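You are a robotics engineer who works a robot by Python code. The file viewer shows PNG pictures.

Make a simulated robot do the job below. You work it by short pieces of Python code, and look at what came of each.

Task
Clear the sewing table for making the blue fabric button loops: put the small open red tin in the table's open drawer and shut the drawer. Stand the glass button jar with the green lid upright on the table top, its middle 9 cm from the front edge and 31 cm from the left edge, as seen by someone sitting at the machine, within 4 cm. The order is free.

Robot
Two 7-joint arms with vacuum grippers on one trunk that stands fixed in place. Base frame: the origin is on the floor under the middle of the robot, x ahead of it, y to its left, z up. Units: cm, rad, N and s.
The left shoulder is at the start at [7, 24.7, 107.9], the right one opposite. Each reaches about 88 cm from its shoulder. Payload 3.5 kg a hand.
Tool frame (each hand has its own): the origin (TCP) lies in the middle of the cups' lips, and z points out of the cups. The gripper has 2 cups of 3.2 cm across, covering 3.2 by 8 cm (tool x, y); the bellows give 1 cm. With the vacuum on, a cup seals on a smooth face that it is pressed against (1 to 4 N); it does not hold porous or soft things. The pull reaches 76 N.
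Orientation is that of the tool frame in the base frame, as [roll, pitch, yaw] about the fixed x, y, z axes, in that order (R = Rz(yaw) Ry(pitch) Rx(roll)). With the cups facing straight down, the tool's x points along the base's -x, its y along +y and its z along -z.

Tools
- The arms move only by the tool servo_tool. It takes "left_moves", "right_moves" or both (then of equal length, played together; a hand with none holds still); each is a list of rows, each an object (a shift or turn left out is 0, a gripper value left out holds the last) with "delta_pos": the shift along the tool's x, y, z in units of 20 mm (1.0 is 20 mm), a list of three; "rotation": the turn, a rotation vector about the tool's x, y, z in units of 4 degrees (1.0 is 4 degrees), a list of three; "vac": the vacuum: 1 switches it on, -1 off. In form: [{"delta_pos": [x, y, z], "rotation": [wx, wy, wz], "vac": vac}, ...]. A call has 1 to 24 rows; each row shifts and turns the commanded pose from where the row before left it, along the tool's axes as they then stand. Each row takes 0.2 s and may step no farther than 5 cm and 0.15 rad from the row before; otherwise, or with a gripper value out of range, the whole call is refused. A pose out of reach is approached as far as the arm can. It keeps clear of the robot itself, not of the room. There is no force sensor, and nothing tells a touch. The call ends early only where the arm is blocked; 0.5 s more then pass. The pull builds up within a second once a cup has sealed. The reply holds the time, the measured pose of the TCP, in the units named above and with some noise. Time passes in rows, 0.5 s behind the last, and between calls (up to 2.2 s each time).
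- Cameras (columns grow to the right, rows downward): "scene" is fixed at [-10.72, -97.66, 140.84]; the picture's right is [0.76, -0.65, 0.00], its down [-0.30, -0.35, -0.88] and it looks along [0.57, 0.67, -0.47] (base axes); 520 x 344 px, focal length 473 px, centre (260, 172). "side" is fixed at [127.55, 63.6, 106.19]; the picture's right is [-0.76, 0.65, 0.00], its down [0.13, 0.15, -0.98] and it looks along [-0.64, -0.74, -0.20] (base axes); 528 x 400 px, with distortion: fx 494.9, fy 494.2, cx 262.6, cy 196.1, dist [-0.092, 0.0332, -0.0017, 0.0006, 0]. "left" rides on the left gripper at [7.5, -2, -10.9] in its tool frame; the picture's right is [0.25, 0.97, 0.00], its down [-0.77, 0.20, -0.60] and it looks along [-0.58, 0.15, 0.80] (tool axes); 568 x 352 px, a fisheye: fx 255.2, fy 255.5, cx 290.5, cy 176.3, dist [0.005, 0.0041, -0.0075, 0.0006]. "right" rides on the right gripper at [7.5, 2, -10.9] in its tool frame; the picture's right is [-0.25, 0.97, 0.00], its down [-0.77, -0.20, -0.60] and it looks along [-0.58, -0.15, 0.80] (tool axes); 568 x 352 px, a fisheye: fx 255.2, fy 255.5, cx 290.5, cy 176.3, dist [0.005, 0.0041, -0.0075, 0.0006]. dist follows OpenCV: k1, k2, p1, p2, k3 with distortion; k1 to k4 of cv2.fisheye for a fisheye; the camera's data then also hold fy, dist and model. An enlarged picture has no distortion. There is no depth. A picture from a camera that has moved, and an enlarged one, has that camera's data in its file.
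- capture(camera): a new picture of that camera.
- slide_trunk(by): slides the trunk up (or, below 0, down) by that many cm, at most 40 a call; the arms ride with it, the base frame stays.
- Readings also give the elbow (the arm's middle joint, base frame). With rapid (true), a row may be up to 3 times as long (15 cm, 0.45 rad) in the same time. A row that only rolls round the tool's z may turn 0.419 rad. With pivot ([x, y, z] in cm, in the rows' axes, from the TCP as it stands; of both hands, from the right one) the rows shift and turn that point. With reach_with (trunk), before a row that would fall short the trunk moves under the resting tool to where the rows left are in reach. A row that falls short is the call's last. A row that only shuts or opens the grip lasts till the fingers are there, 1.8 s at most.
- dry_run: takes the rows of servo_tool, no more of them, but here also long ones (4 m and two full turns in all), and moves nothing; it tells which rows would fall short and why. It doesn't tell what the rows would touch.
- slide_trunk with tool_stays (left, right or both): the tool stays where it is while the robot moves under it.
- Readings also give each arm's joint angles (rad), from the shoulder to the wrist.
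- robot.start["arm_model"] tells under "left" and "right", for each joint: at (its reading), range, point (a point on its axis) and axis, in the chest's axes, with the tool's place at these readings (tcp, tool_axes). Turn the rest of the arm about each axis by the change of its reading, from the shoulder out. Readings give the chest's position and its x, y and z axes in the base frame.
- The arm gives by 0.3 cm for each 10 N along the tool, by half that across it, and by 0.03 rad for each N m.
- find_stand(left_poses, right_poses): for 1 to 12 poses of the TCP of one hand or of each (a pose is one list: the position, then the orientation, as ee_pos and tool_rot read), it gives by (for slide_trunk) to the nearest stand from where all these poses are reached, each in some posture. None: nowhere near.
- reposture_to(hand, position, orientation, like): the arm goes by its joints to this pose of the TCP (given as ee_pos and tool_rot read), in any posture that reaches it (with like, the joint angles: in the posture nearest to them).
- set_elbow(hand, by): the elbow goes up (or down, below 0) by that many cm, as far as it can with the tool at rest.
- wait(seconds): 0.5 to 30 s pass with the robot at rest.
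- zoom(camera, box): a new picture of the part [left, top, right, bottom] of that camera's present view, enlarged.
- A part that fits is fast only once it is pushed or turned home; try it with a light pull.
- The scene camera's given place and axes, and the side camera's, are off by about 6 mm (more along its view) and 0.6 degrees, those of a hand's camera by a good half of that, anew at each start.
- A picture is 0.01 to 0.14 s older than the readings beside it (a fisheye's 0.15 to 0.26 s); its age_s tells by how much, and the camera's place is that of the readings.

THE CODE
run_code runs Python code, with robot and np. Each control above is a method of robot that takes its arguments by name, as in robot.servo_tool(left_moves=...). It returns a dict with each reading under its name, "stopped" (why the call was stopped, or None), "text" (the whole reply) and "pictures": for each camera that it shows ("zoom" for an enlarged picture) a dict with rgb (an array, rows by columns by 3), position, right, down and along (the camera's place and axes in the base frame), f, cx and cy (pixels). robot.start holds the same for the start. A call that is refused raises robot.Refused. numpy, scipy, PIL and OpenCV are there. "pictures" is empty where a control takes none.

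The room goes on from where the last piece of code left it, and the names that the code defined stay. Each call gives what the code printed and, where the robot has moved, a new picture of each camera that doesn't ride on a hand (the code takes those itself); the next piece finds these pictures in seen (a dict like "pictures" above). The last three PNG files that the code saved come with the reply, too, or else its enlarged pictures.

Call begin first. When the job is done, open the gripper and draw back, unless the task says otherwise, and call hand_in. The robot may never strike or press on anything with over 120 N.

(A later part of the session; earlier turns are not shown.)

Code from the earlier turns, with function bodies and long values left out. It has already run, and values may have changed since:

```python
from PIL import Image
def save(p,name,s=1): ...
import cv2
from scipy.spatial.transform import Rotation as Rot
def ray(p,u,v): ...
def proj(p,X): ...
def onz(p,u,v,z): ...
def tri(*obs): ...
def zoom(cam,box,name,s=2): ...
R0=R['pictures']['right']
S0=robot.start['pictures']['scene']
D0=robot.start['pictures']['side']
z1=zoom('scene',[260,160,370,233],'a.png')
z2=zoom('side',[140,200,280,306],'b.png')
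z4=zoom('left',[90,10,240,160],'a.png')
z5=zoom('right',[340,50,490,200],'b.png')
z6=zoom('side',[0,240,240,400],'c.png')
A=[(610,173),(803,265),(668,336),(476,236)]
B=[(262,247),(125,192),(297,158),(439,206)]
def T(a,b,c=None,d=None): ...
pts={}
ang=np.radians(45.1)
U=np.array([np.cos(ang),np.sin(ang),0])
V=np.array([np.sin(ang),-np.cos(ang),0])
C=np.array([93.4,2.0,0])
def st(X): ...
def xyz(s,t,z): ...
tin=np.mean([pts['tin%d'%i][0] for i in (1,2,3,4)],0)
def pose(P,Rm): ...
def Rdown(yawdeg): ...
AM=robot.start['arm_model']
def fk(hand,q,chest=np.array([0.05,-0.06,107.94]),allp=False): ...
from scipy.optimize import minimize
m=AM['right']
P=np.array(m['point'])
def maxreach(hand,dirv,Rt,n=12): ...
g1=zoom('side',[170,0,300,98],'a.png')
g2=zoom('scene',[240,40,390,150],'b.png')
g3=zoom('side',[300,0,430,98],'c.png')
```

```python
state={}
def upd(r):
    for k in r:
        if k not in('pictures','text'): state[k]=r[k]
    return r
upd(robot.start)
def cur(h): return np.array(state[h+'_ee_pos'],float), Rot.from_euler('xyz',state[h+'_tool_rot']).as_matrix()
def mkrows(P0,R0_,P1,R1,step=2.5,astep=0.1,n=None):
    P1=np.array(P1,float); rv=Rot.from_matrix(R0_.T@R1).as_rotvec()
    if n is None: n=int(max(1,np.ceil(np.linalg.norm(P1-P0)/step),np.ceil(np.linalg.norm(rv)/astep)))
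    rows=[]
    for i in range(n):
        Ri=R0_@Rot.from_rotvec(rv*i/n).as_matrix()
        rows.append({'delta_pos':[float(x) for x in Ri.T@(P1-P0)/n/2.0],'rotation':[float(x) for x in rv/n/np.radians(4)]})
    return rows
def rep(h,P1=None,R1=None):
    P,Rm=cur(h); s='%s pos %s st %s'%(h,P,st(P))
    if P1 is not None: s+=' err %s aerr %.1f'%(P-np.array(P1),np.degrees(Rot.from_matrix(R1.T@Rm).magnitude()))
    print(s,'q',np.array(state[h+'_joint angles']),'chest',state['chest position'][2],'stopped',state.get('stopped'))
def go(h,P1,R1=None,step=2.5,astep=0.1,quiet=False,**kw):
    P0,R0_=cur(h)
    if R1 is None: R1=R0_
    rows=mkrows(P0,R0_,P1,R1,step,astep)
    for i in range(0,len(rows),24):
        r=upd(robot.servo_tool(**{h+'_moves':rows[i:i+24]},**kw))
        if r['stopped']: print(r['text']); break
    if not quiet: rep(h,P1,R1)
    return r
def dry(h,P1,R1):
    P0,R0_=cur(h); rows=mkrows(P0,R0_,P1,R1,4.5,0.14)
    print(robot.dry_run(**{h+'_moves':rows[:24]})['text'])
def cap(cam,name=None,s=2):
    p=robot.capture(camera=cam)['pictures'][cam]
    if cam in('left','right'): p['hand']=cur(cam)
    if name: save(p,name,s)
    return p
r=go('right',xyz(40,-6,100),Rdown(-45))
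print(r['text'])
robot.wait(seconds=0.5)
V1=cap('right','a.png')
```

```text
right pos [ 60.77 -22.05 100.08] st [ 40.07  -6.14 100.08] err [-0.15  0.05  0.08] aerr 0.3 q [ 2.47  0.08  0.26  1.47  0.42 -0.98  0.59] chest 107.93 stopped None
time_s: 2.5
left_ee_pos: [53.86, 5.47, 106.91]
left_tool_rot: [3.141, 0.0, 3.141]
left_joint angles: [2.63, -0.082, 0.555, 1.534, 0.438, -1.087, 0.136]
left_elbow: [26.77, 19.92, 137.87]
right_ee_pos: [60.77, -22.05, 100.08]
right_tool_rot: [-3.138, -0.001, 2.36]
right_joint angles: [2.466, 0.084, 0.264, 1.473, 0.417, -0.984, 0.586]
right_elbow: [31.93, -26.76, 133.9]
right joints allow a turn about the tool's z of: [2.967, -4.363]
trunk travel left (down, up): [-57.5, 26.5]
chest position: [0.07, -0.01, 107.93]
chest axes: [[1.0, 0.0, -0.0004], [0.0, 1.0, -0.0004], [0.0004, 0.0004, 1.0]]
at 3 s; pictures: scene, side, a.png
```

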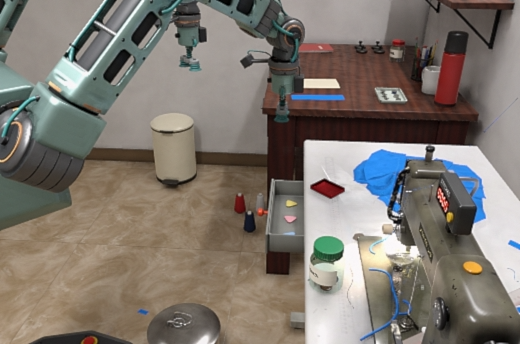

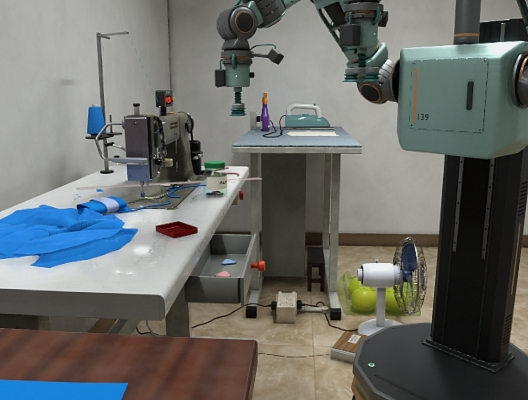

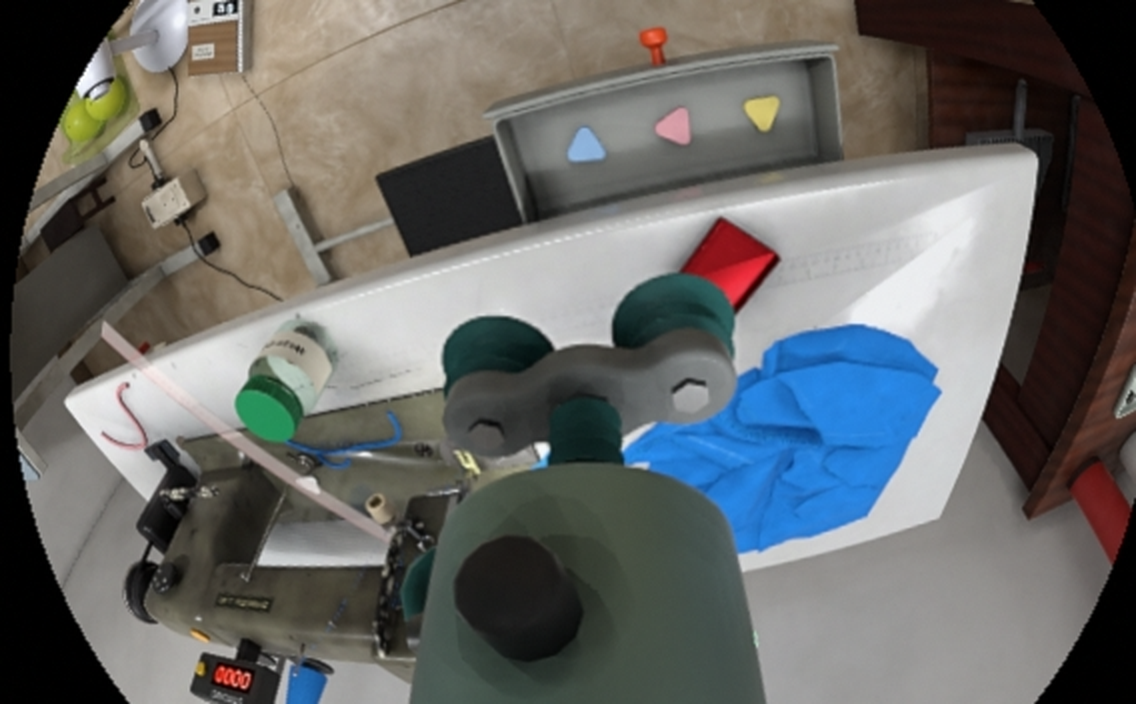

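```python
r=upd(robot.slide_trunk(by=-8)); rep('right'); rep('left')
views=[V1]; fixed=[]
def snap(name=None):
    upd(robot.wait(seconds=0.5)); v=cap('right',name); views.append(v)
    P,Rm=cur('right')
    d={'pose':(P,Rm)}
    for cam,p in (('scene',S0),('side',D0)):
        u,w=proj(p,P+np.array([0,0,2]))[0]
        d[cam]=robot.zoom(camera=cam,box=[int(u-45),int(w-35),int(u+45),int(w+35)])['pictures']['zoom']
    fixed.append(d); return v
go('right',[66,-25,90],Rdown(-10)); snap('a.png')
go('right',[66,-22,90],Rdown(80),astep=0.14); snap('b.png')
go('right',[66,-22,90],Rdown(160),astep=0.14); snap('c.png')
print(state['right joints allow a turn about the tool\'s z of'] if 'right joints allow a turn about the tool\'s z of' in state else state.keys())
```

```text
right pos [ 60.67 -22.06  92.07] st [40.15 -6.2  92.07] q [ 2.47  0.09  0.26  1.48  0.41 -0.98  0.59] chest 99.89 stopped None
left pos [53.65  5.45 99.01] st [ 25.61 -30.59  99.01] q [ 2.63 -0.08  0.56  1.53  0.44 -1.09  0.13] chest 99.89 stopped None
right pos [ 66.11 -25.09  89.96] st [38.45 -0.21 89.96] err [ 0.11 -0.09 -0.04] aerr 0.4 q [ 2.32  0.03  0.07  1.23  0.16 -1.09  0.06] chest 99.95 stopped None
right pos [ 66.01 -22.01  90.17] st [36.34 -2.45 90.17] err [ 0.01 -0.01  0.17] aerr 0.4 q [ 2.3  -0.11 -0.19  1.22 -0.45 -1.06 -1.05] chest 99.95 stopped None
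right pos [ 66.01 -22.03  89.85] st [36.36 -2.44 89.85] err [ 0.01 -0.03 -0.15] aerr 0.1 q [ 2.21 -0.19 -0.47  1.1  -0.96 -0.97 -2.07] chest 99.95 stopped None
[6.283, -1.222]
at 13 s; pictures: scene, side, a.png, b.png, c.png
```

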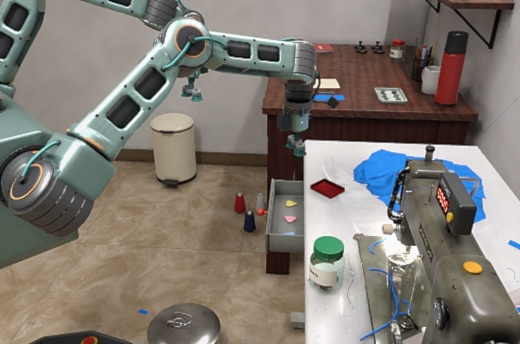

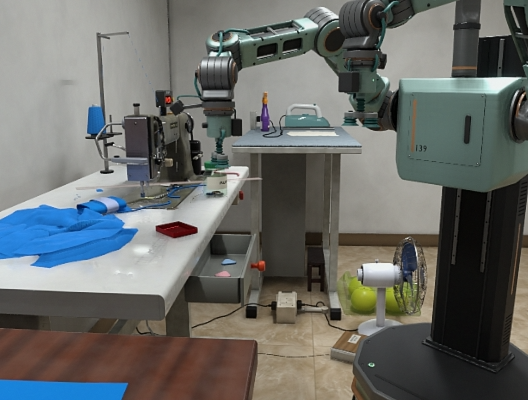

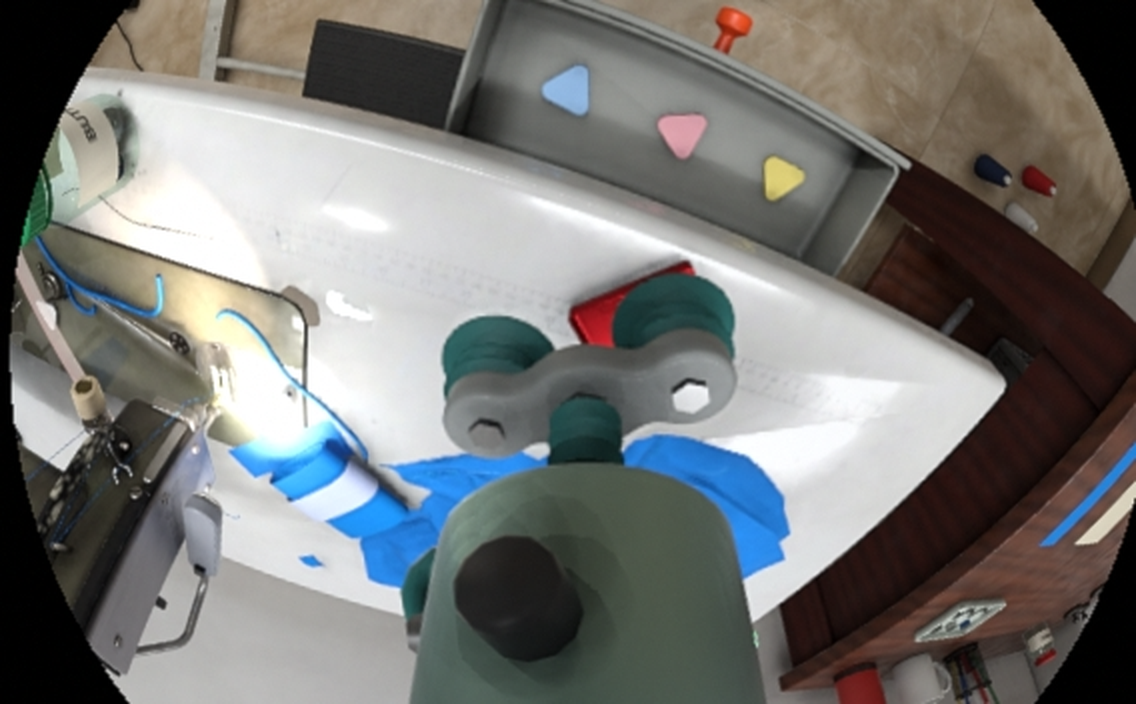

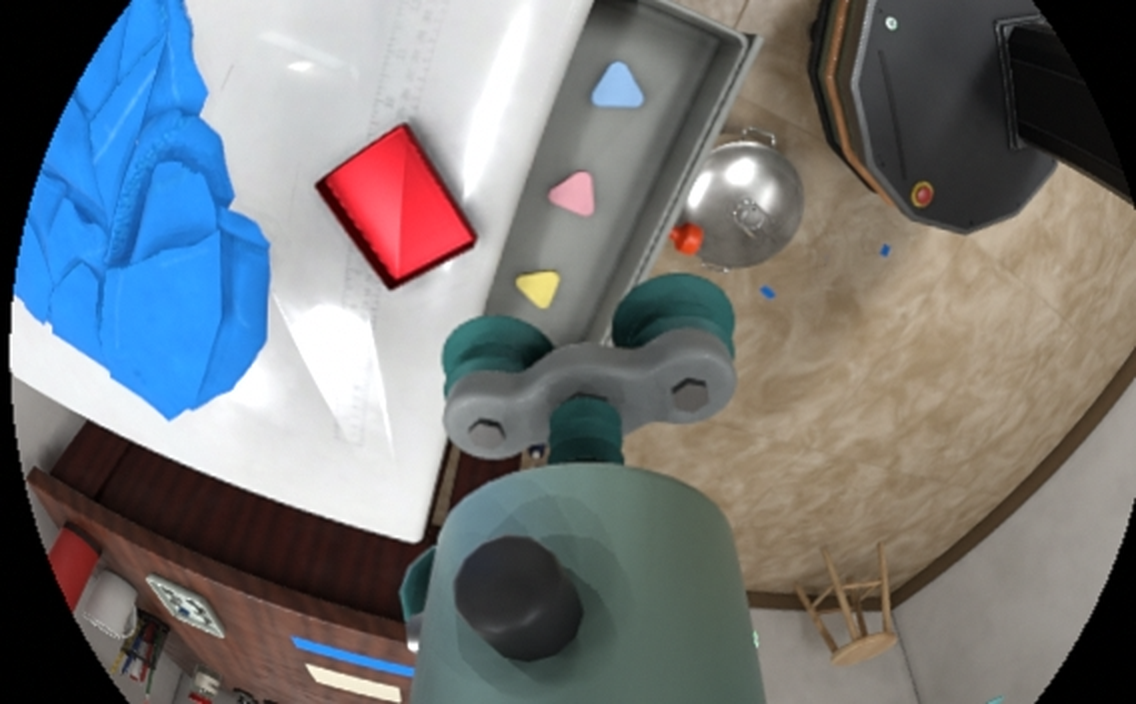

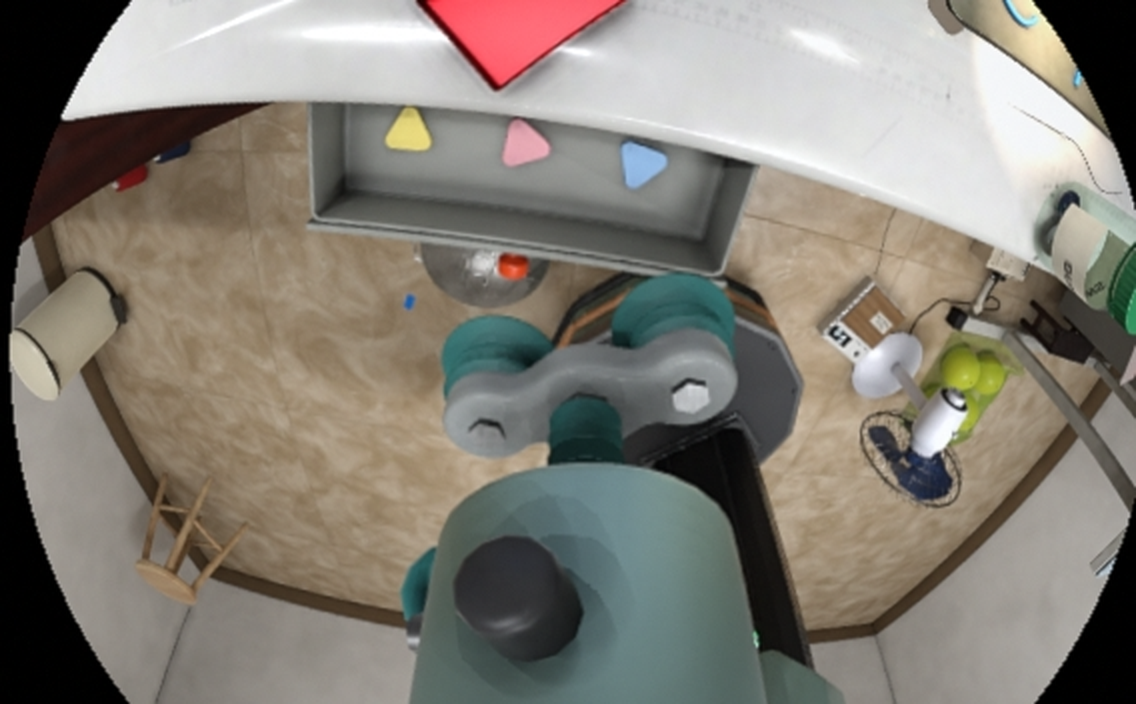

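```python
def tiltR(yaw,axis,deg): return Rot.from_rotvec(np.array(axis,float)/np.linalg.norm(axis)*np.radians(deg)).as_matrix()@Rdown(yaw)
r=upd(robot.slide_trunk(by=-4)); rep('right')
dry('right',[74.2,-21.5,84],Rdown(178))
dry('right',[74.2,-21.5,84],tiltR(178,[0,-1,0],4))
go('right',[71,-22,84],Rdown(178)); snap('a.png')
dry('right',[74.2,-21.5,84],Rdown(178))
dry('right',[73,-21.5,84],Rdown(178))
dry('right',[74.2,-21.5,84],tiltR(178,[0,-1,0],4))
```

```text
right pos [ 65.96 -21.87  85.78] st [36.28 -2.59 85.78] q [ 2.22 -0.19 -0.46  1.12 -0.93 -0.97 -2.1 ] chest 96.11 stopped None
every row is in reach
every row is in reach
right pos [ 70.98 -22.06  84.01] st [32.87  1.1  84.01] err [-0.02 -0.06  0.01] aerr 0.3 q [ 2.01 -0.04 -0.31  0.68 -0.95 -1.2  -2.29] chest 96.11 stopped None
every row is in reach
every row is in reach
every row is in reach
at 16 s; pictures: scene, side, a.png
```

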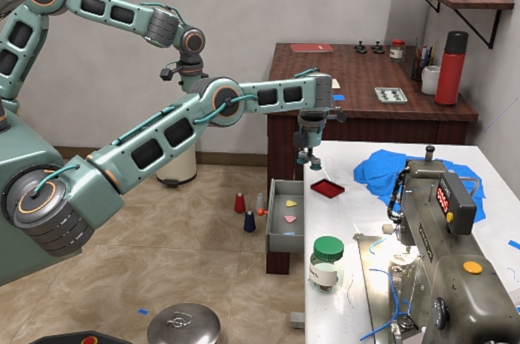

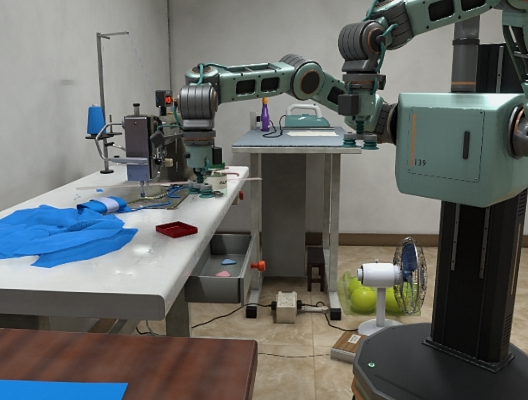

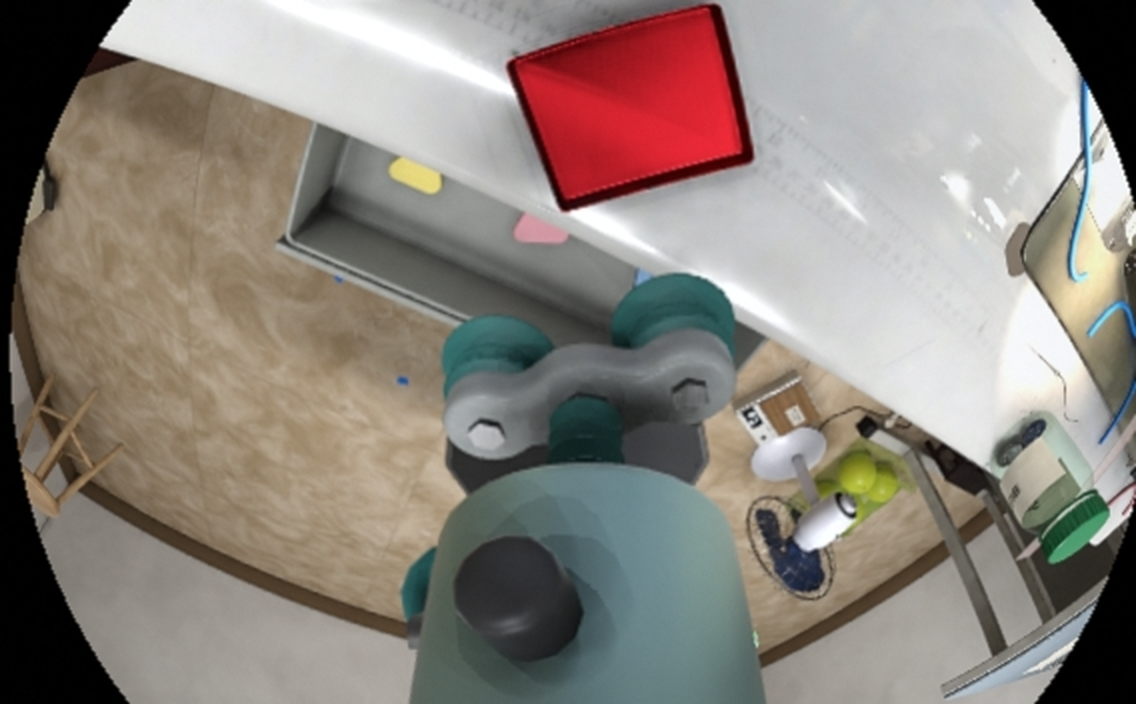

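```python
from scipy.optimize import least_squares
from scipy import ndimage as ndi
def cent(p,u,v,r=16,tol=32):
    im=p['rgb'].astype(float); u=int(u/2);v=int(v/2)
    c=im[v-1:v+2,u-1:u+2].mean((0,1))
    d=np.linalg.norm(im-c,axis=2)<tol
    lab,n=ndi.label(d); mk=lab==lab[v,u]; ys,xs=np.nonzero(mk)
    return xs.mean(),ys.mean(),len(xs)
R0['hand']=(np.array(robot.start['right_ee_pos']),Rot.from_euler('xyz',robot.start['right_tool_rot']).as_matrix())
VV=[R0]+views
raw={0:{'blue':(771,203),'pink':(820,240),'yel':(862,272)},
     1:{'blue':(586,146),'pink':(675,126),'yel':(762,112)},
     2:{'blue':(569,90),'pink':(682,132),'yel':(782,177)},
     3:{'blue':(617,88),'pink':(575,194),'yel':(539,287)},
     4:{'blue':(641,162),'pink':(524,143),'yel':(408,133)}}
obs=[]
for i,d in raw.items():
    for k,q in d.items():
        c=cent(VV[i],*q); print(i,k,np.array(c)); obs.append((i,k,c[0],c[1]))
man={0:{'t1':(831,367),'t2':(770,381),'t3':(766,335),'t4':(832,322),'scrap':(916,11)},
     1:{'t1':(780,258),'t4':(721,217)},
     2:{'t4':(690,262),'t3':(569,315)},
     3:{'t1':(391,289),'t2':(315,186),'t3':(405,123),'t4':(476,240),'scrap':(885,250),'scrap2':(767,292)},
     4:{'t4':(496,91),'scrap':(409,302)},
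     5:{'t1':(507,65),'t2':(718,3),'t3':(753,161),'t4':(564,211),'scrap':(403,380),'scrap2':(338,279)}}
for i,d in man.items():
    for k,q in d.items(): obs.append((i,k,q[0]/2-0.5,q[1]/2-0.5))
def corr(p,x):
    # x: rotvec (camera frame), shift (camera frame)
    B=np.array([p['right'],p['down'],p['along']]).T; B2=B@Rot.from_rotvec(x[:3]).as_matrix()
    q=dict(p); q['right'],q['down'],q['along']=B2.T; q['position']=np.array(p['position'])+B@x[3:6]; return q
names=sorted({o[1] for o in obs})
X0={k:tri(*[(VV[i],u,v) for i,kk,u,v in obs if kk==k])[0] for k in names}
def res(x):
    r=[]; X=x[6:6+3*len(names)].reshape(-1,3); pe=x[6+3*len(names):].reshape(-1,6)
    cs=[corr(corr(p,x[:6]),pe[i]) for i,p in enumerate(VV)]
    for i,k,u,v in obs: r+=list((proj(cs[i],X[names.index(k)])[0]-[u,v])/(0.4 if k in('blue','pink','yel') else 0.8))
    r+=list(x[:3]/0.007)+list(x[3:6]/0.35)
    r+=list((pe/np.array([.002]*3+[.06]*3)).ravel())
    return np.array(r)
sol=least_squares(res,np.r_[np.zeros(6),np.concatenate([X0[k] for k in names]),np.zeros(6*len(VV))])
HE=sol.x[:6]; print(np.degrees(HE[:3]),HE[3:],np.sqrt(np.mean(sol.fun**2)))
cov=np.linalg.inv(sol.jac.T@sol.jac); sd=np.sqrt(np.diag(cov))
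XX={k:sol.x[6+3*j:9+3*j] for j,k in enumerate(names)}
for j,k in enumerate(names): print(k,XX[k],st(XX[k]),X0[k],sd[6+3*j:9+3*j])
# cups overlay
def cups(P,Rm):
    a=np.linspace(0,2*np.pi,60); return [P+(Rm@np.stack([1.6*np.cos(a),1.6*np.sin(a)+y,0*a])).T for y in(-2.4,2.4)]
def overlay(p,curves,name,s=2,col=(255,255,0)):
    im=cv2.resize(p['rgb'],None,fx=s,fy=s,interpolation=cv2.INTER_CUBIC).copy()
    for c in curves:
        uv=(proj(p,c)+0.5)*s-0.5
        cv2.polylines(im,[np.round(uv*8).astype(np.int32)],False,col,1,cv2.LINE_AA,3)
    Image.fromarray(im).save(name)
v=corr(VV[5],HE); overlay(v,cups(*VV[5]['hand']),'a.png',3)
```

```text
0 blue [385.78 100.86  96.  ]
0 pink [410.4  118.95  80.  ]
0 yel [431.12 135.68  59.  ]
1 blue [292.23  72.99 185.  ]
1 pink [337.09  62.77 183.  ]
1 yel [380.77  55.14 166.  ]
2 blue [284.42  44.5  349.  ]
2 pink [340.76  65.12 306.  ]
2 yel [390.09  87.77 232.  ]
3 blue [308.59  43.9  346.  ]
3 pink [287.93  96.73 266.  ]
3 yel [270.1 143.4 194. ]
4 blue [320.24  81.72 298.  ]
4 pink [261.63  72.75 296.  ]
4 yel [204.    66.93 262.  ]
[-2.36 -0.01 -0.03] [ 0.   -1.05 -0.82] 5.500636573839424
blue [ 62.6  -24.54  69.29] [40.54 -3.08 69.29] [ 62.51 -24.39  67.56] [0.06 0.05 0.43]
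pink [ 67.8  -19.17  69.56] [33.06 -3.19 69.56] [ 67.93 -18.81  67.7 ] [0.06 0.06 0.44]
scrap [43.24 15.95 39.52] [ 25.52 -45.38  39.52] [48.1   6.06 51.6 ] [0.31 0.54 0.85]
scrap2 [52.51 28.13 23.59] [ 10.36 -47.41  23.59] [48.14 37.19  7.51] [0.59 1.53 2.16]
t1 [ 78.44 -21.68  77.7 ] [27.33  6.12 77.7 ] [ 77.88 -21.61  77.61] [0.11 0.09 0.41]
t2 [ 78.66 -28.83  77.45] [32.24 11.32 77.45] [ 78.2  -28.69  77.39] [0.11 0.1  0.41]
t3 [ 72.65 -29.03  77.07] [36.63  7.2  77.07] [ 72.35 -28.86  77.1 ] [0.08 0.08 0.4 ]
t4 [ 72.43 -21.73  77.14] [31.61  1.89 77.14] [ 72.12 -21.68  77.27] [0.07 0.06 0.4 ]
yel [ 72.98 -13.91  69.94] [25.68 -3.24 69.94] [ 73.38 -13.3   67.88] [0.1  0.1  0.44]
at 16 s; pictures: a.png
```

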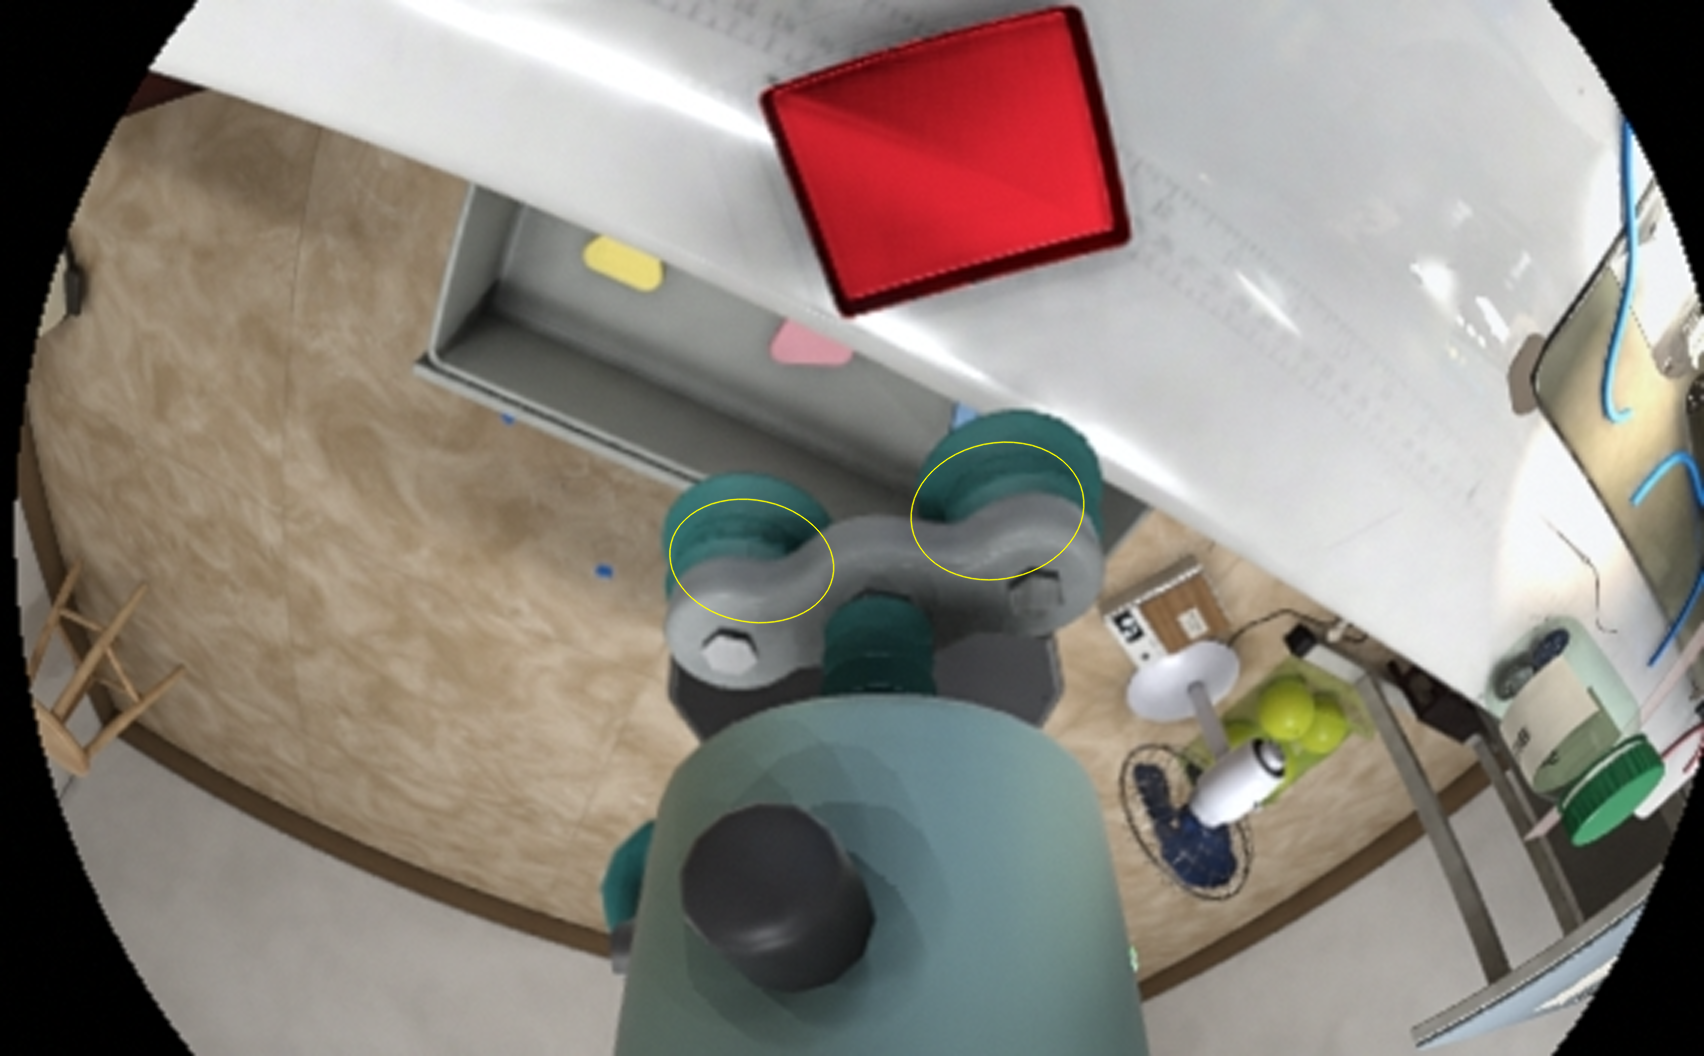

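```python
obs=[o for o in obs if not o[1].startswith('scrap')]
names=sorted({o[1] for o in obs})
edge=[(926,464),(950,434),(985,415),(1025,409),(1060,418),(1088,442),(1100,470),(666,512),(685,489),(715,476),(750,473),(785,480),(815,499),(829,518)]
edge=[((u+.5)/3-.5,(v+.5)/3-.5) for u,v in edge]
def cupres(x):
    c=corr(VV[5],x); P,Rm=VV[5]['hand']; r=[]
    for u,v in edge:
        o,d=ray(c,u,v); o=Rm.T@(o-P); d=Rm.T@d; X=o-d*o[2]/d[2]
        r.append(np.hypot(X[0],abs(X[1])-2.4)-1.6)
    return np.array(r)
for w in (0,1):
    sol=least_squares(lambda x:np.r_[res(x),w*cupres(x[:6])/0.08],np.r_[np.zeros(6),np.concatenate([X0[k] for k in names]),np.zeros(6*len(VV))])
    HE=sol.x[:6]; print(np.degrees(HE[:3]),HE[3:],np.sqrt(np.mean(sol.fun**2)),cupres(HE))
    cov=np.linalg.inv(sol.jac.T@sol.jac); sd=np.sqrt(np.diag(cov))
    XX={k:sol.x[6+3*j:9+3*j] for j,k in enumerate(names)}
    for j,k in enumerate(names): print(k,XX[k],st(XX[k]),X0[k],sd[6+3*j:9+3*j])
v=corr(VV[5],HE); overlay(v,cups(*VV[5]['hand'])+[np.array([XX[k] for k in('t1','t2','t3','t4','t1')])],'a.png',3)
```

```text
[-0.04  0.02  0.15] [-0.11 -0.28 -0.21] 0.3643097791223582 [0.08 0.16 0.21 0.24 0.22 0.15 0.09 0.17 0.23 0.24 0.24 0.25 0.2  0.13]
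blue [ 62.46 -24.37  66.9 ] [40.52 -3.3  66.9 ] [ 62.51 -24.39  67.56] [0.06 0.05 0.45]
pink [ 68.01 -18.68  66.9 ] [32.57 -3.38 66.9 ] [ 67.93 -18.81  67.7 ] [0.06 0.07 0.47]
t1 [ 78.18 -21.49  77.03] [27.38  5.8  77.03] [ 77.88 -21.61  77.61] [0.12 0.09 0.42]
t2 [ 78.44 -28.79  77.02] [32.37 11.14 77.02] [ 78.2  -28.69  77.39] [0.12 0.1  0.42]
t3 [ 72.43 -28.97  76.68] [36.74  7.01 76.68] [ 72.35 -28.86  77.1 ] [0.08 0.08 0.4 ]
t4 [ 72.29 -21.61  76.61] [31.62  1.72 76.61] [ 72.12 -21.68  77.27] [0.07 0.06 0.4 ]
yel [ 73.64 -13.03  66.98] [24.6  -3.39 66.98] [ 73.38 -13.3   67.88] [0.11 0.11 0.48]
[0.13 0.13 0.1 ] [-0.14 -0.03 -0.21] 0.4172443968995439 [-0.02 -0.02 -0.02  0.01  0.02  0.02  0.05  0.07  0.05  0.   -0.01  0.01
  0.01 -0.  ]
blue [ 62.47 -24.36  67.23] [40.5  -3.3  67.23] [ 62.51 -24.39  67.56] [0.06 0.05 0.26]
pink [ 67.99 -18.69  67.25] [32.6  -3.39 67.25] [ 67.93 -18.81  67.7 ] [0.06 0.07 0.28]
t1 [ 78.05 -21.48  77.39] [27.46  5.7  77.39] [ 77.88 -21.61  77.61] [0.09 0.08 0.2 ]
t2 [ 78.33 -28.7   77.37] [32.38 11.   77.37] [ 78.2  -28.69  77.39] [0.1  0.09 0.19]
t3 [ 72.38 -28.89  77.02] [36.72  6.92 77.02] [ 72.35 -28.86  77.1 ] [0.07 0.07 0.16]
t4 [ 72.23 -21.61  76.96] [31.66  1.67 76.96] [ 72.12 -21.68  77.27] [0.06 0.06 0.16]
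yel [ 73.56 -13.06  67.32] [24.67 -3.42 67.32] [ 73.38 -13.3   67.88] [0.1  0.11 0.3 ]
at 16 s; pictures: a.png
```

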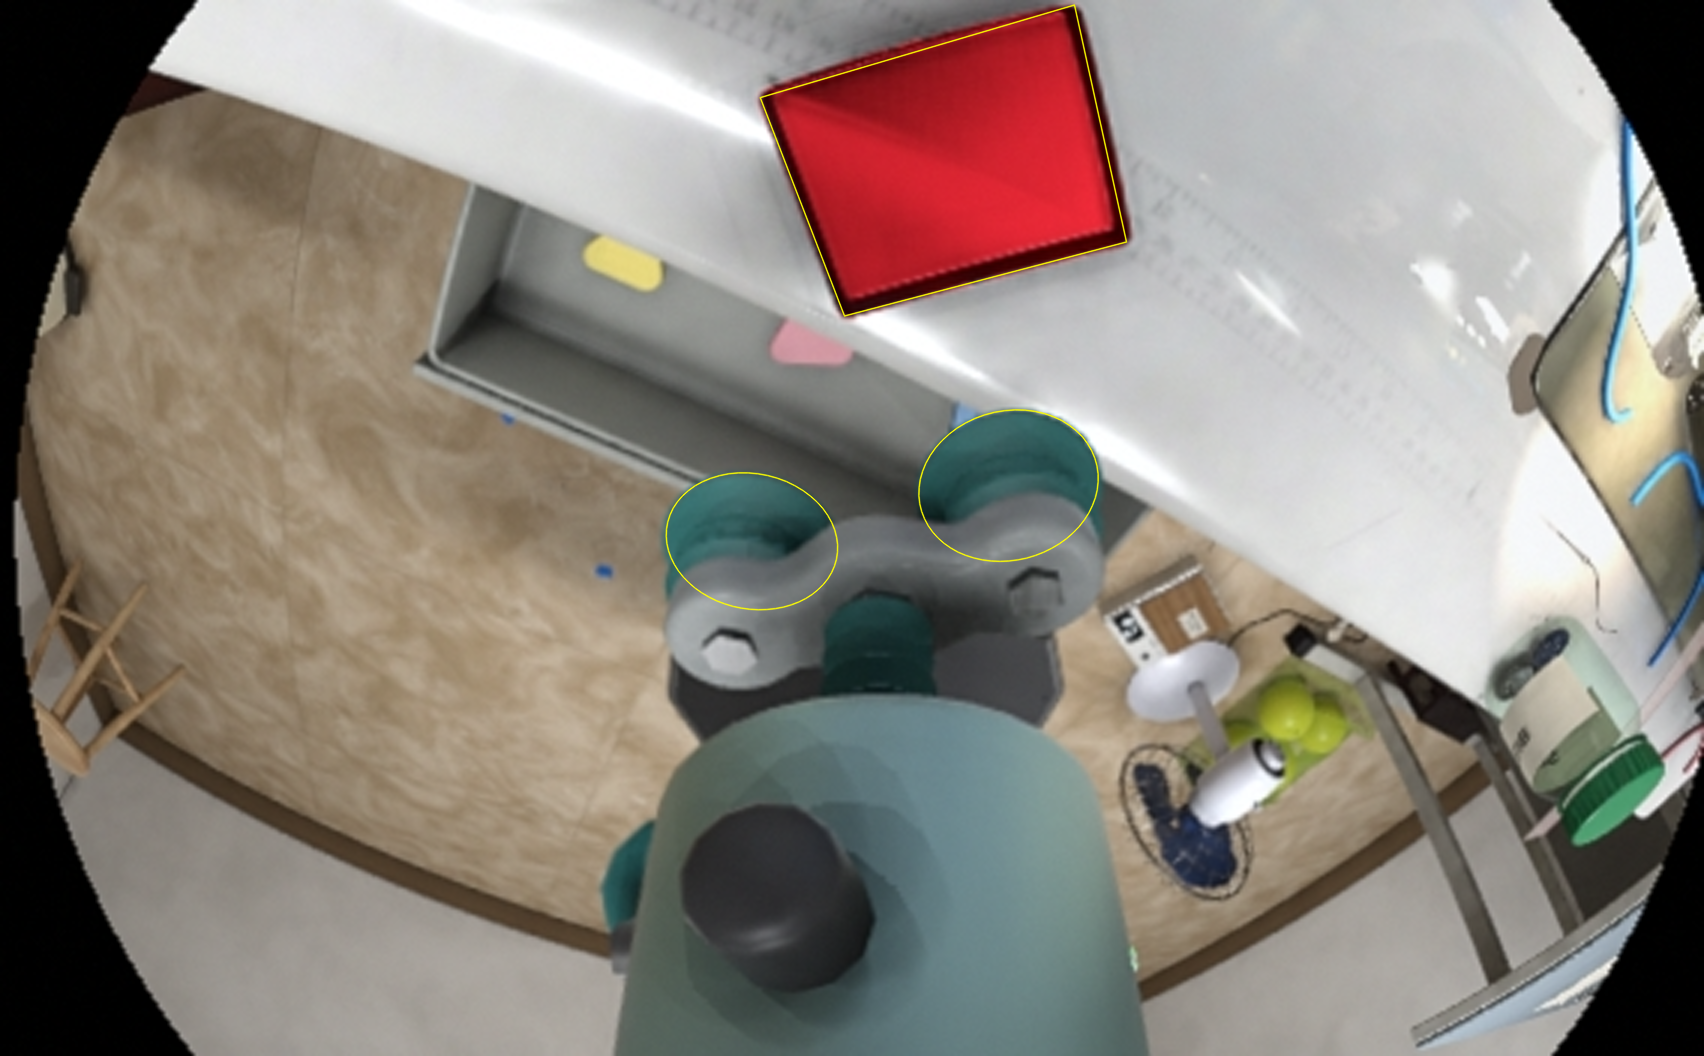

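```python
def fitfixed(items):
    def f(x):
        r=[]
        for p,X,u,v in items: r+=list((proj(corr(p,x),X)[0]-[u,v])/p['f']*100/0.12)
        return np.r_[r,x[:3]/0.01,x[3:]/0.7]
    s=least_squares(f,np.zeros(6)); print(np.degrees(s.x[:3]),s.x[3:],s.fun[:-6]); return s.x
for k in('t1','t2','t3','t4'): XX[k][2]=77.15
h=lambda q:(q[0]/2-.25,q[1]/2-.25)
Pr0=np.array(robot.start['right_ee_pos']); Pl0=np.array(robot.start['left_ee_pos'])
CS=fitfixed([(z1,XX[k],*h(q)) for k,q in zip(('t1','t2','t3','t4','pink','yel'),A+[(287,551),(291,406)])]+[(g2,Pr0+[0,2.4,0],*h((397,545))),(g2,Pr0-[0,2.4,0],*h((514,594)))])
CD=fitfixed([(z2,XX[k],*h(q)) for k,q in zip(('t1','t2','t3','t4','blue'),B+[(672,458)])]+[(g1,Pr0+[0,2.4,0],*h((538,710))),(g1,Pr0-[0,2.4,0],*h((447,710))),(g3,Pl0+[0,2.4,0],*h((577,663))),(g3,Pl0-[0,2.4,0],*h((409,667)))])
for u,v in [(416,10),(417,300),(420,680)]: print('front scene',st(onz(corr(z1,CS),u/2,v/2,74)))
for u,v in [(0,297),(700,316)]: print('left side',st(onz(corr(z6,CD),u/2,v/2,76)))
print('corner',st(onz(corr(z6,CD),737/2,345/2,74.8)), st(onz(corr(z6,CD),722/2,424/2,72)))
for u,v in [(150,69),(500,188),(950,400),(1300,572)]: print('front v5',st(onz(corr(VV[5],HE),u/3,v/3,75.6)))
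for u,v in [(590,0),(520,190),(445,440),(420,540),(200,485),(20,380)]: print('front/left v3',st(onz(corr(VV[3],HE),u/2,v/2,75.6)))
for u,v in [(1036,152),(1027,270),(995,370),(941,518)]: print('left v1',st(onz(corr(VV[1],HE),u/2,v/2,76)))
Z1,Z2,Z5=corr(z1,CS),corr(z2,CD),corr(z5,HE)
for nm,b,c,d in [('fr_top_L',(791,724),(122,180),(770,580)),('box_L',(762,730),(140,194),(750,577)),('box_R',(276,372),None,(847,262)),('fr_top_R',(272,349),None,(868,252)),('knob',(576,470),None,(917,492))]:
    X,e=tri(*[(p,*h(q)) for p,q in((Z5,b),(Z1,c),(Z2,d)) if q]); print(nm,st(X),e)
im=[]
for d in fixed[1:]:
    overlay(corr(d['scene'],CS),cups(*d['pose']),'t.png',1); a=np.array(Image.open('t.png'))
    overlay(corr(d['side'],CD),cups(*d['pose']),'t.png',1); b=np.array(Image.open('t.png'))
    im.append(np.vstack([cv2.resize(a,(520,380)),cv2.resize(b,(520,400))]))
Image.fromarray(np.hstack(im)).save('a.png')
import os; os.remove('t.png')
```

```text
[0.1  0.15 0.33] [-0.06  0.75  0.59] [-0.26  0.67  0.22 -0.04  0.13  0.25 -0.33  1.09  0.24 -1.52  0.14 -0.79
 -0.03  0.36 -0.08 -0.03]
[-0.41 -0.16  0.14] [0.02 0.6  1.11] [ 0.07  0.42 -0.61  1.05  0.58  0.34  0.33  0.71 -1.29 -3.45  0.    0.46
  0.46  0.66  0.2   0.01  0.2  -0.13]
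front scene [10.37  0.34 74.  ]
front scene [29.67  0.19 74.  ]
front scene [49.13  0.08 74.  ]
left side [-0.54 26.69 76.  ]
left side [-0.53  1.36 76.  ]
corner [-0.18  0.2  74.8 ] [-0.59  0.76 72.  ]
front v5 [ 7.07  0.42 75.6 ]
front v5 [21.82  0.52 75.6 ]
front v5 [35.76  0.32 75.6 ]
front v5 [51.08  1.05 75.6 ]
front/left v3 [44.84  0.38 75.6 ]
front/left v3 [34.48  0.35 75.6 ]
front/left v3 [14.51  0.36 75.6 ]
front/left v3 [-0.96  0.39 75.6 ]
front/left v3 [-4.69 25.31 75.6 ]
front/left v3 [-1.65 55.46 75.6 ]
left v1 [-0.55  0.31 76.  ]
left v1 [-1.9  13.11 76.  ]
left v1 [-0.82 26.3  76.  ]
left v1 [-1.58 57.35 76.  ]
fr_top_L [18.4  -9.08 71.59] [0.03, 0.01, 0.04]
box_L [19.01 -8.42 71.42] [0.15, 0.04, 0.12]
box_R [46.44 -8.35 71.38] [0.05, 0.05]
fr_top_R [47.16 -8.89 71.51] [0.12, 0.12]
knob [ 32.7  -11.62  68.69] [0.06, 0.06]
at 16 s; pictures: a.png
```

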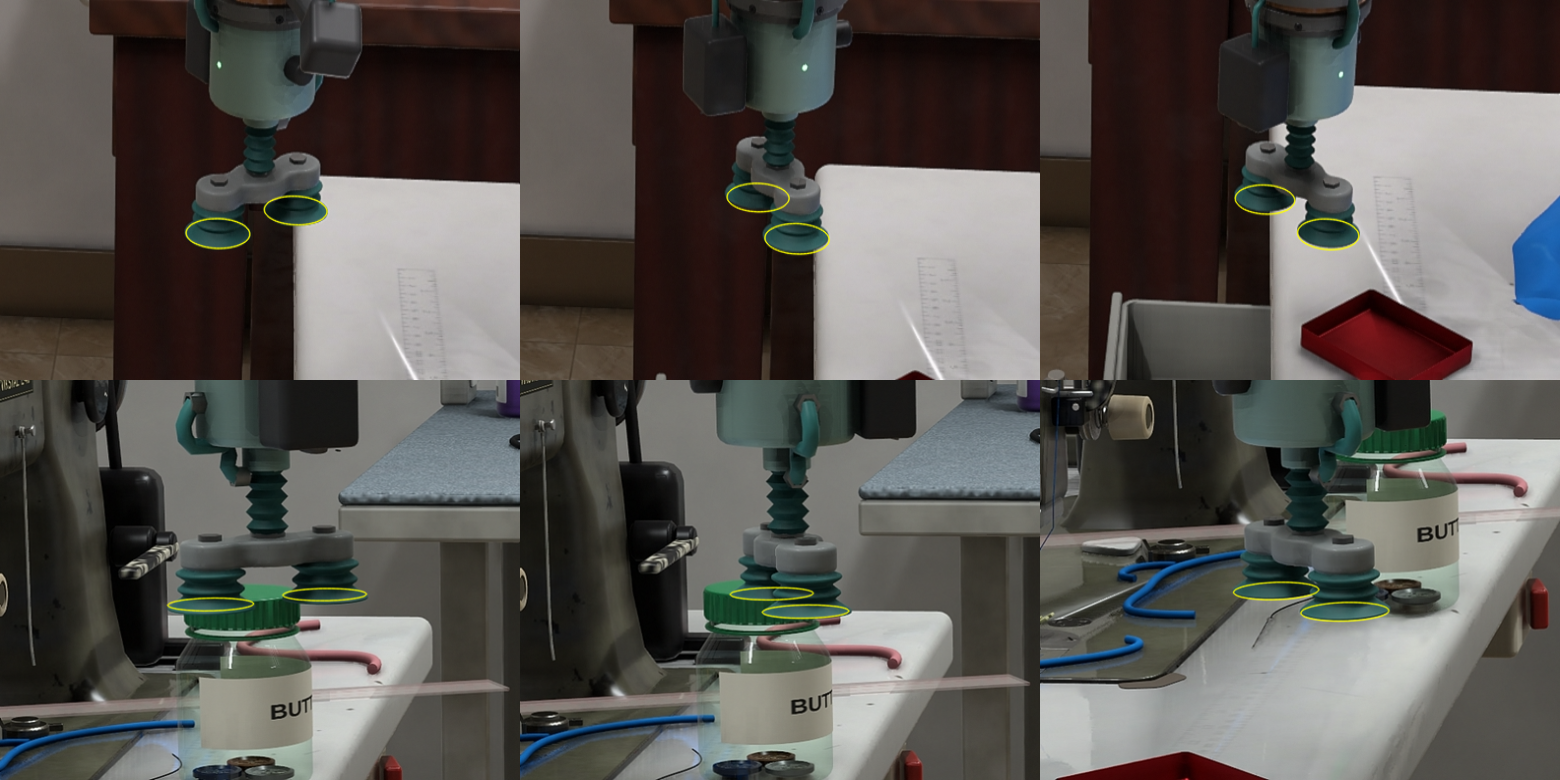

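```python
Rp=tiltR(181.5,[1,0,0],3)
def tcpA(PA,Rm): return np.array(PA,float)-Rm@np.array([0,2.4,0])
PA=np.array([74.5,-23.9,78.3])
dry('right',tcpA(PA,Rp),Rp)
go('right',tcpA(PA+[0,0,3],Rp),Rp,step=1.5)
go('right',tcpA(PA,Rp),Rp,step=1)
def look(pt=None,w=40,cur_=None,hand='right',wr=True):
    upd(robot.wait(seconds=0.5))
    P,Rm=cur(hand); pt=P if pt is None else pt; out={}
    ims=[]
    for cam,p,c in (('scene',S0,CS),('side',D0,CD)):
        u,v=proj(corr(p,c),pt)[0]
        z=corr(robot.zoom(camera=cam,box=[int(u-w),int(v-w*.7),int(u+w),int(v+w*.7)])['pictures']['zoom'],c); out[cam]=z
        if cur_: overlay(z,cur_,('a' if cam=='scene' else 'b')+'.png',2)
        else: save(z,('a' if cam=='scene' else 'b')+'.png',2)
    if wr:
        v=cap(hand); v=corr(v,HE) if hand=='right' else v; out['wr']=v
        if cur_: overlay(v,cur_,'c.png',2)
        else: save(v,'c.png',2)
    return out
def cupsat(P,Rm,z):
    return [np.c_[c[:,:2],np.full(len(c),z)] for c in cups(P,Rm)]
o=look(cur_=cupsat(*cur('right'),76.1))
```

```text
every row is in reach
right pos [ 74.35 -21.45  81.4 ] st [30.06  3.06 81.4 ] err [-0.09  0.05 -0.03] aerr 0.2 q [ 1.8   0.03 -0.04  0.35 -0.66 -1.43 -2.55] chest 96.11 stopped None
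right pos [ 74.6  -21.67  78.33] st [30.04  3.39 78.33] err [ 0.16 -0.17 -0.1 ] aerr 0.1 q [ 1.76  0.03 -0.08  0.35 -0.67 -1.37 -2.55] chest 96.11 stopped None
at 19 s; pictures: scene, side, a.png, b.png, c.png
```

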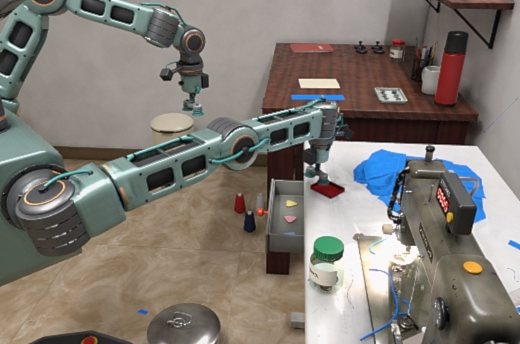

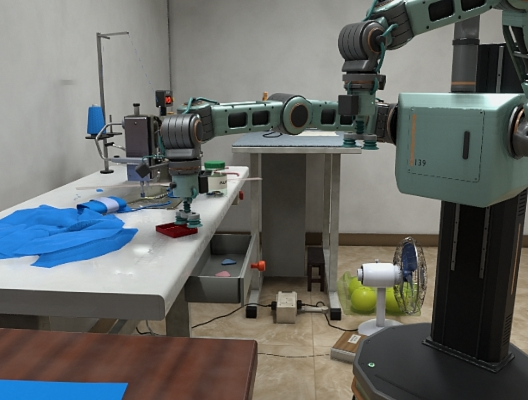

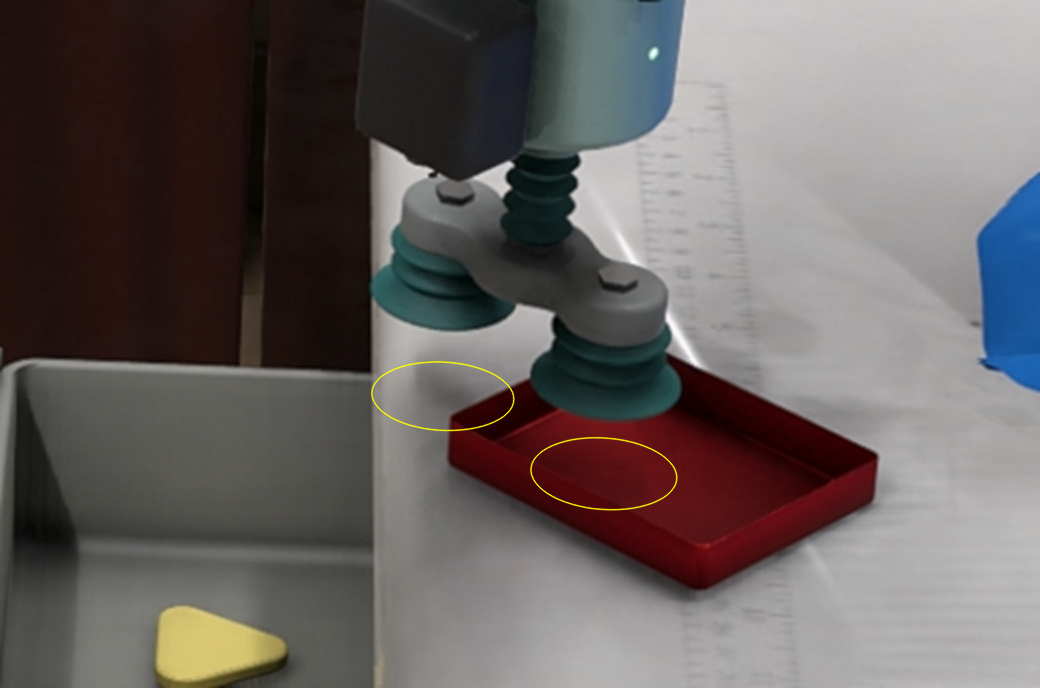

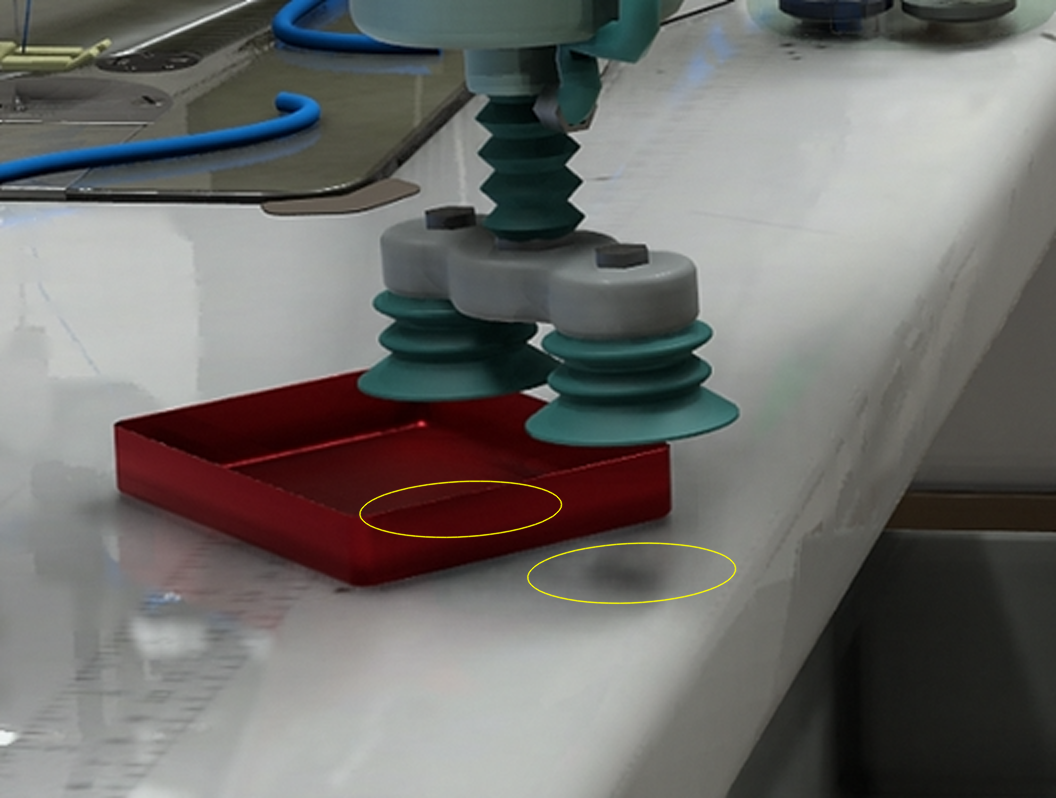

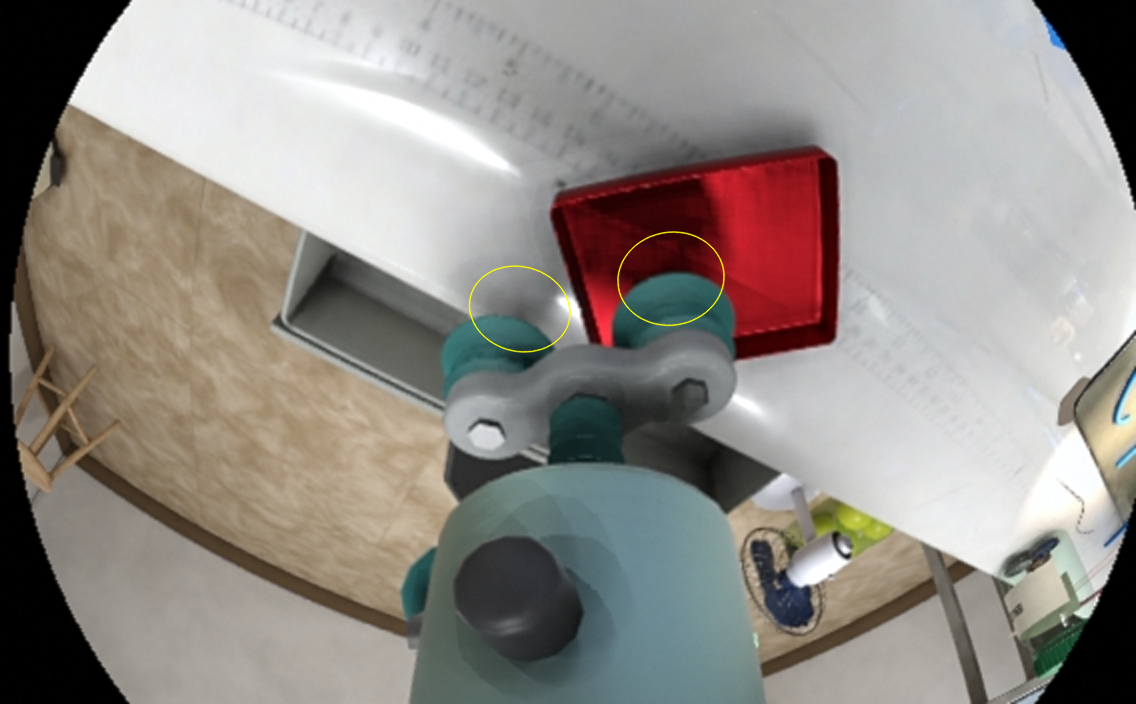

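```python
def avg(h='right',n=6):
    Ps=[];Rs=[]
    for i in range(n):
        r=upd(robot.wait(seconds=0.5)); P,Rm=cur(h); Ps.append(P); Rs.append(Rm)
    P=np.mean(Ps,0); Rm=Rot.from_matrix(np.array(Rs)).mean()
    state[h+'_ee_pos']=list(P); state[h+'_tool_rot']=list(Rm.as_euler('xyz')); return P,Rm.as_matrix()
def rel(d,h='right',step=0.6,**kw):
    P,Rm=cur(h); return go(h,P+np.array(d,float),Rm,step=step,**kw)
def cupA():
    P,Rm=cur('right'); return P+Rm@np.array([0,2.4,0])
avg(); print(cupA())
go('right',tcpA([74.4,-23.8,77.6],Rp),Rp,step=0.5)
rel([0,0,-1.4],step=0.4); avg(); print(cupA())
o=look(w=30)
```

```text
[ 74.65 -24.05  78.23]
right pos [ 74.31 -21.33  77.71] st [30.    2.95 77.71] err [-0.03  0.07 -0.02] aerr 0.5 q [ 1.77  0.02 -0.13  0.38 -0.74 -1.32 -2.48] chest 96.11 stopped None
right pos [ 74.36 -21.36  76.64] st [29.99  3.   76.64] err [ 0.05 -0.03  0.33] aerr 0.0 q [ 1.75  0.02 -0.14  0.38 -0.74 -1.29 -2.49] chest 96.11 stopped None
[ 74.41 -23.76  76.52]
at 28 s; pictures: scene, side, a.png, b.png, c.png
```

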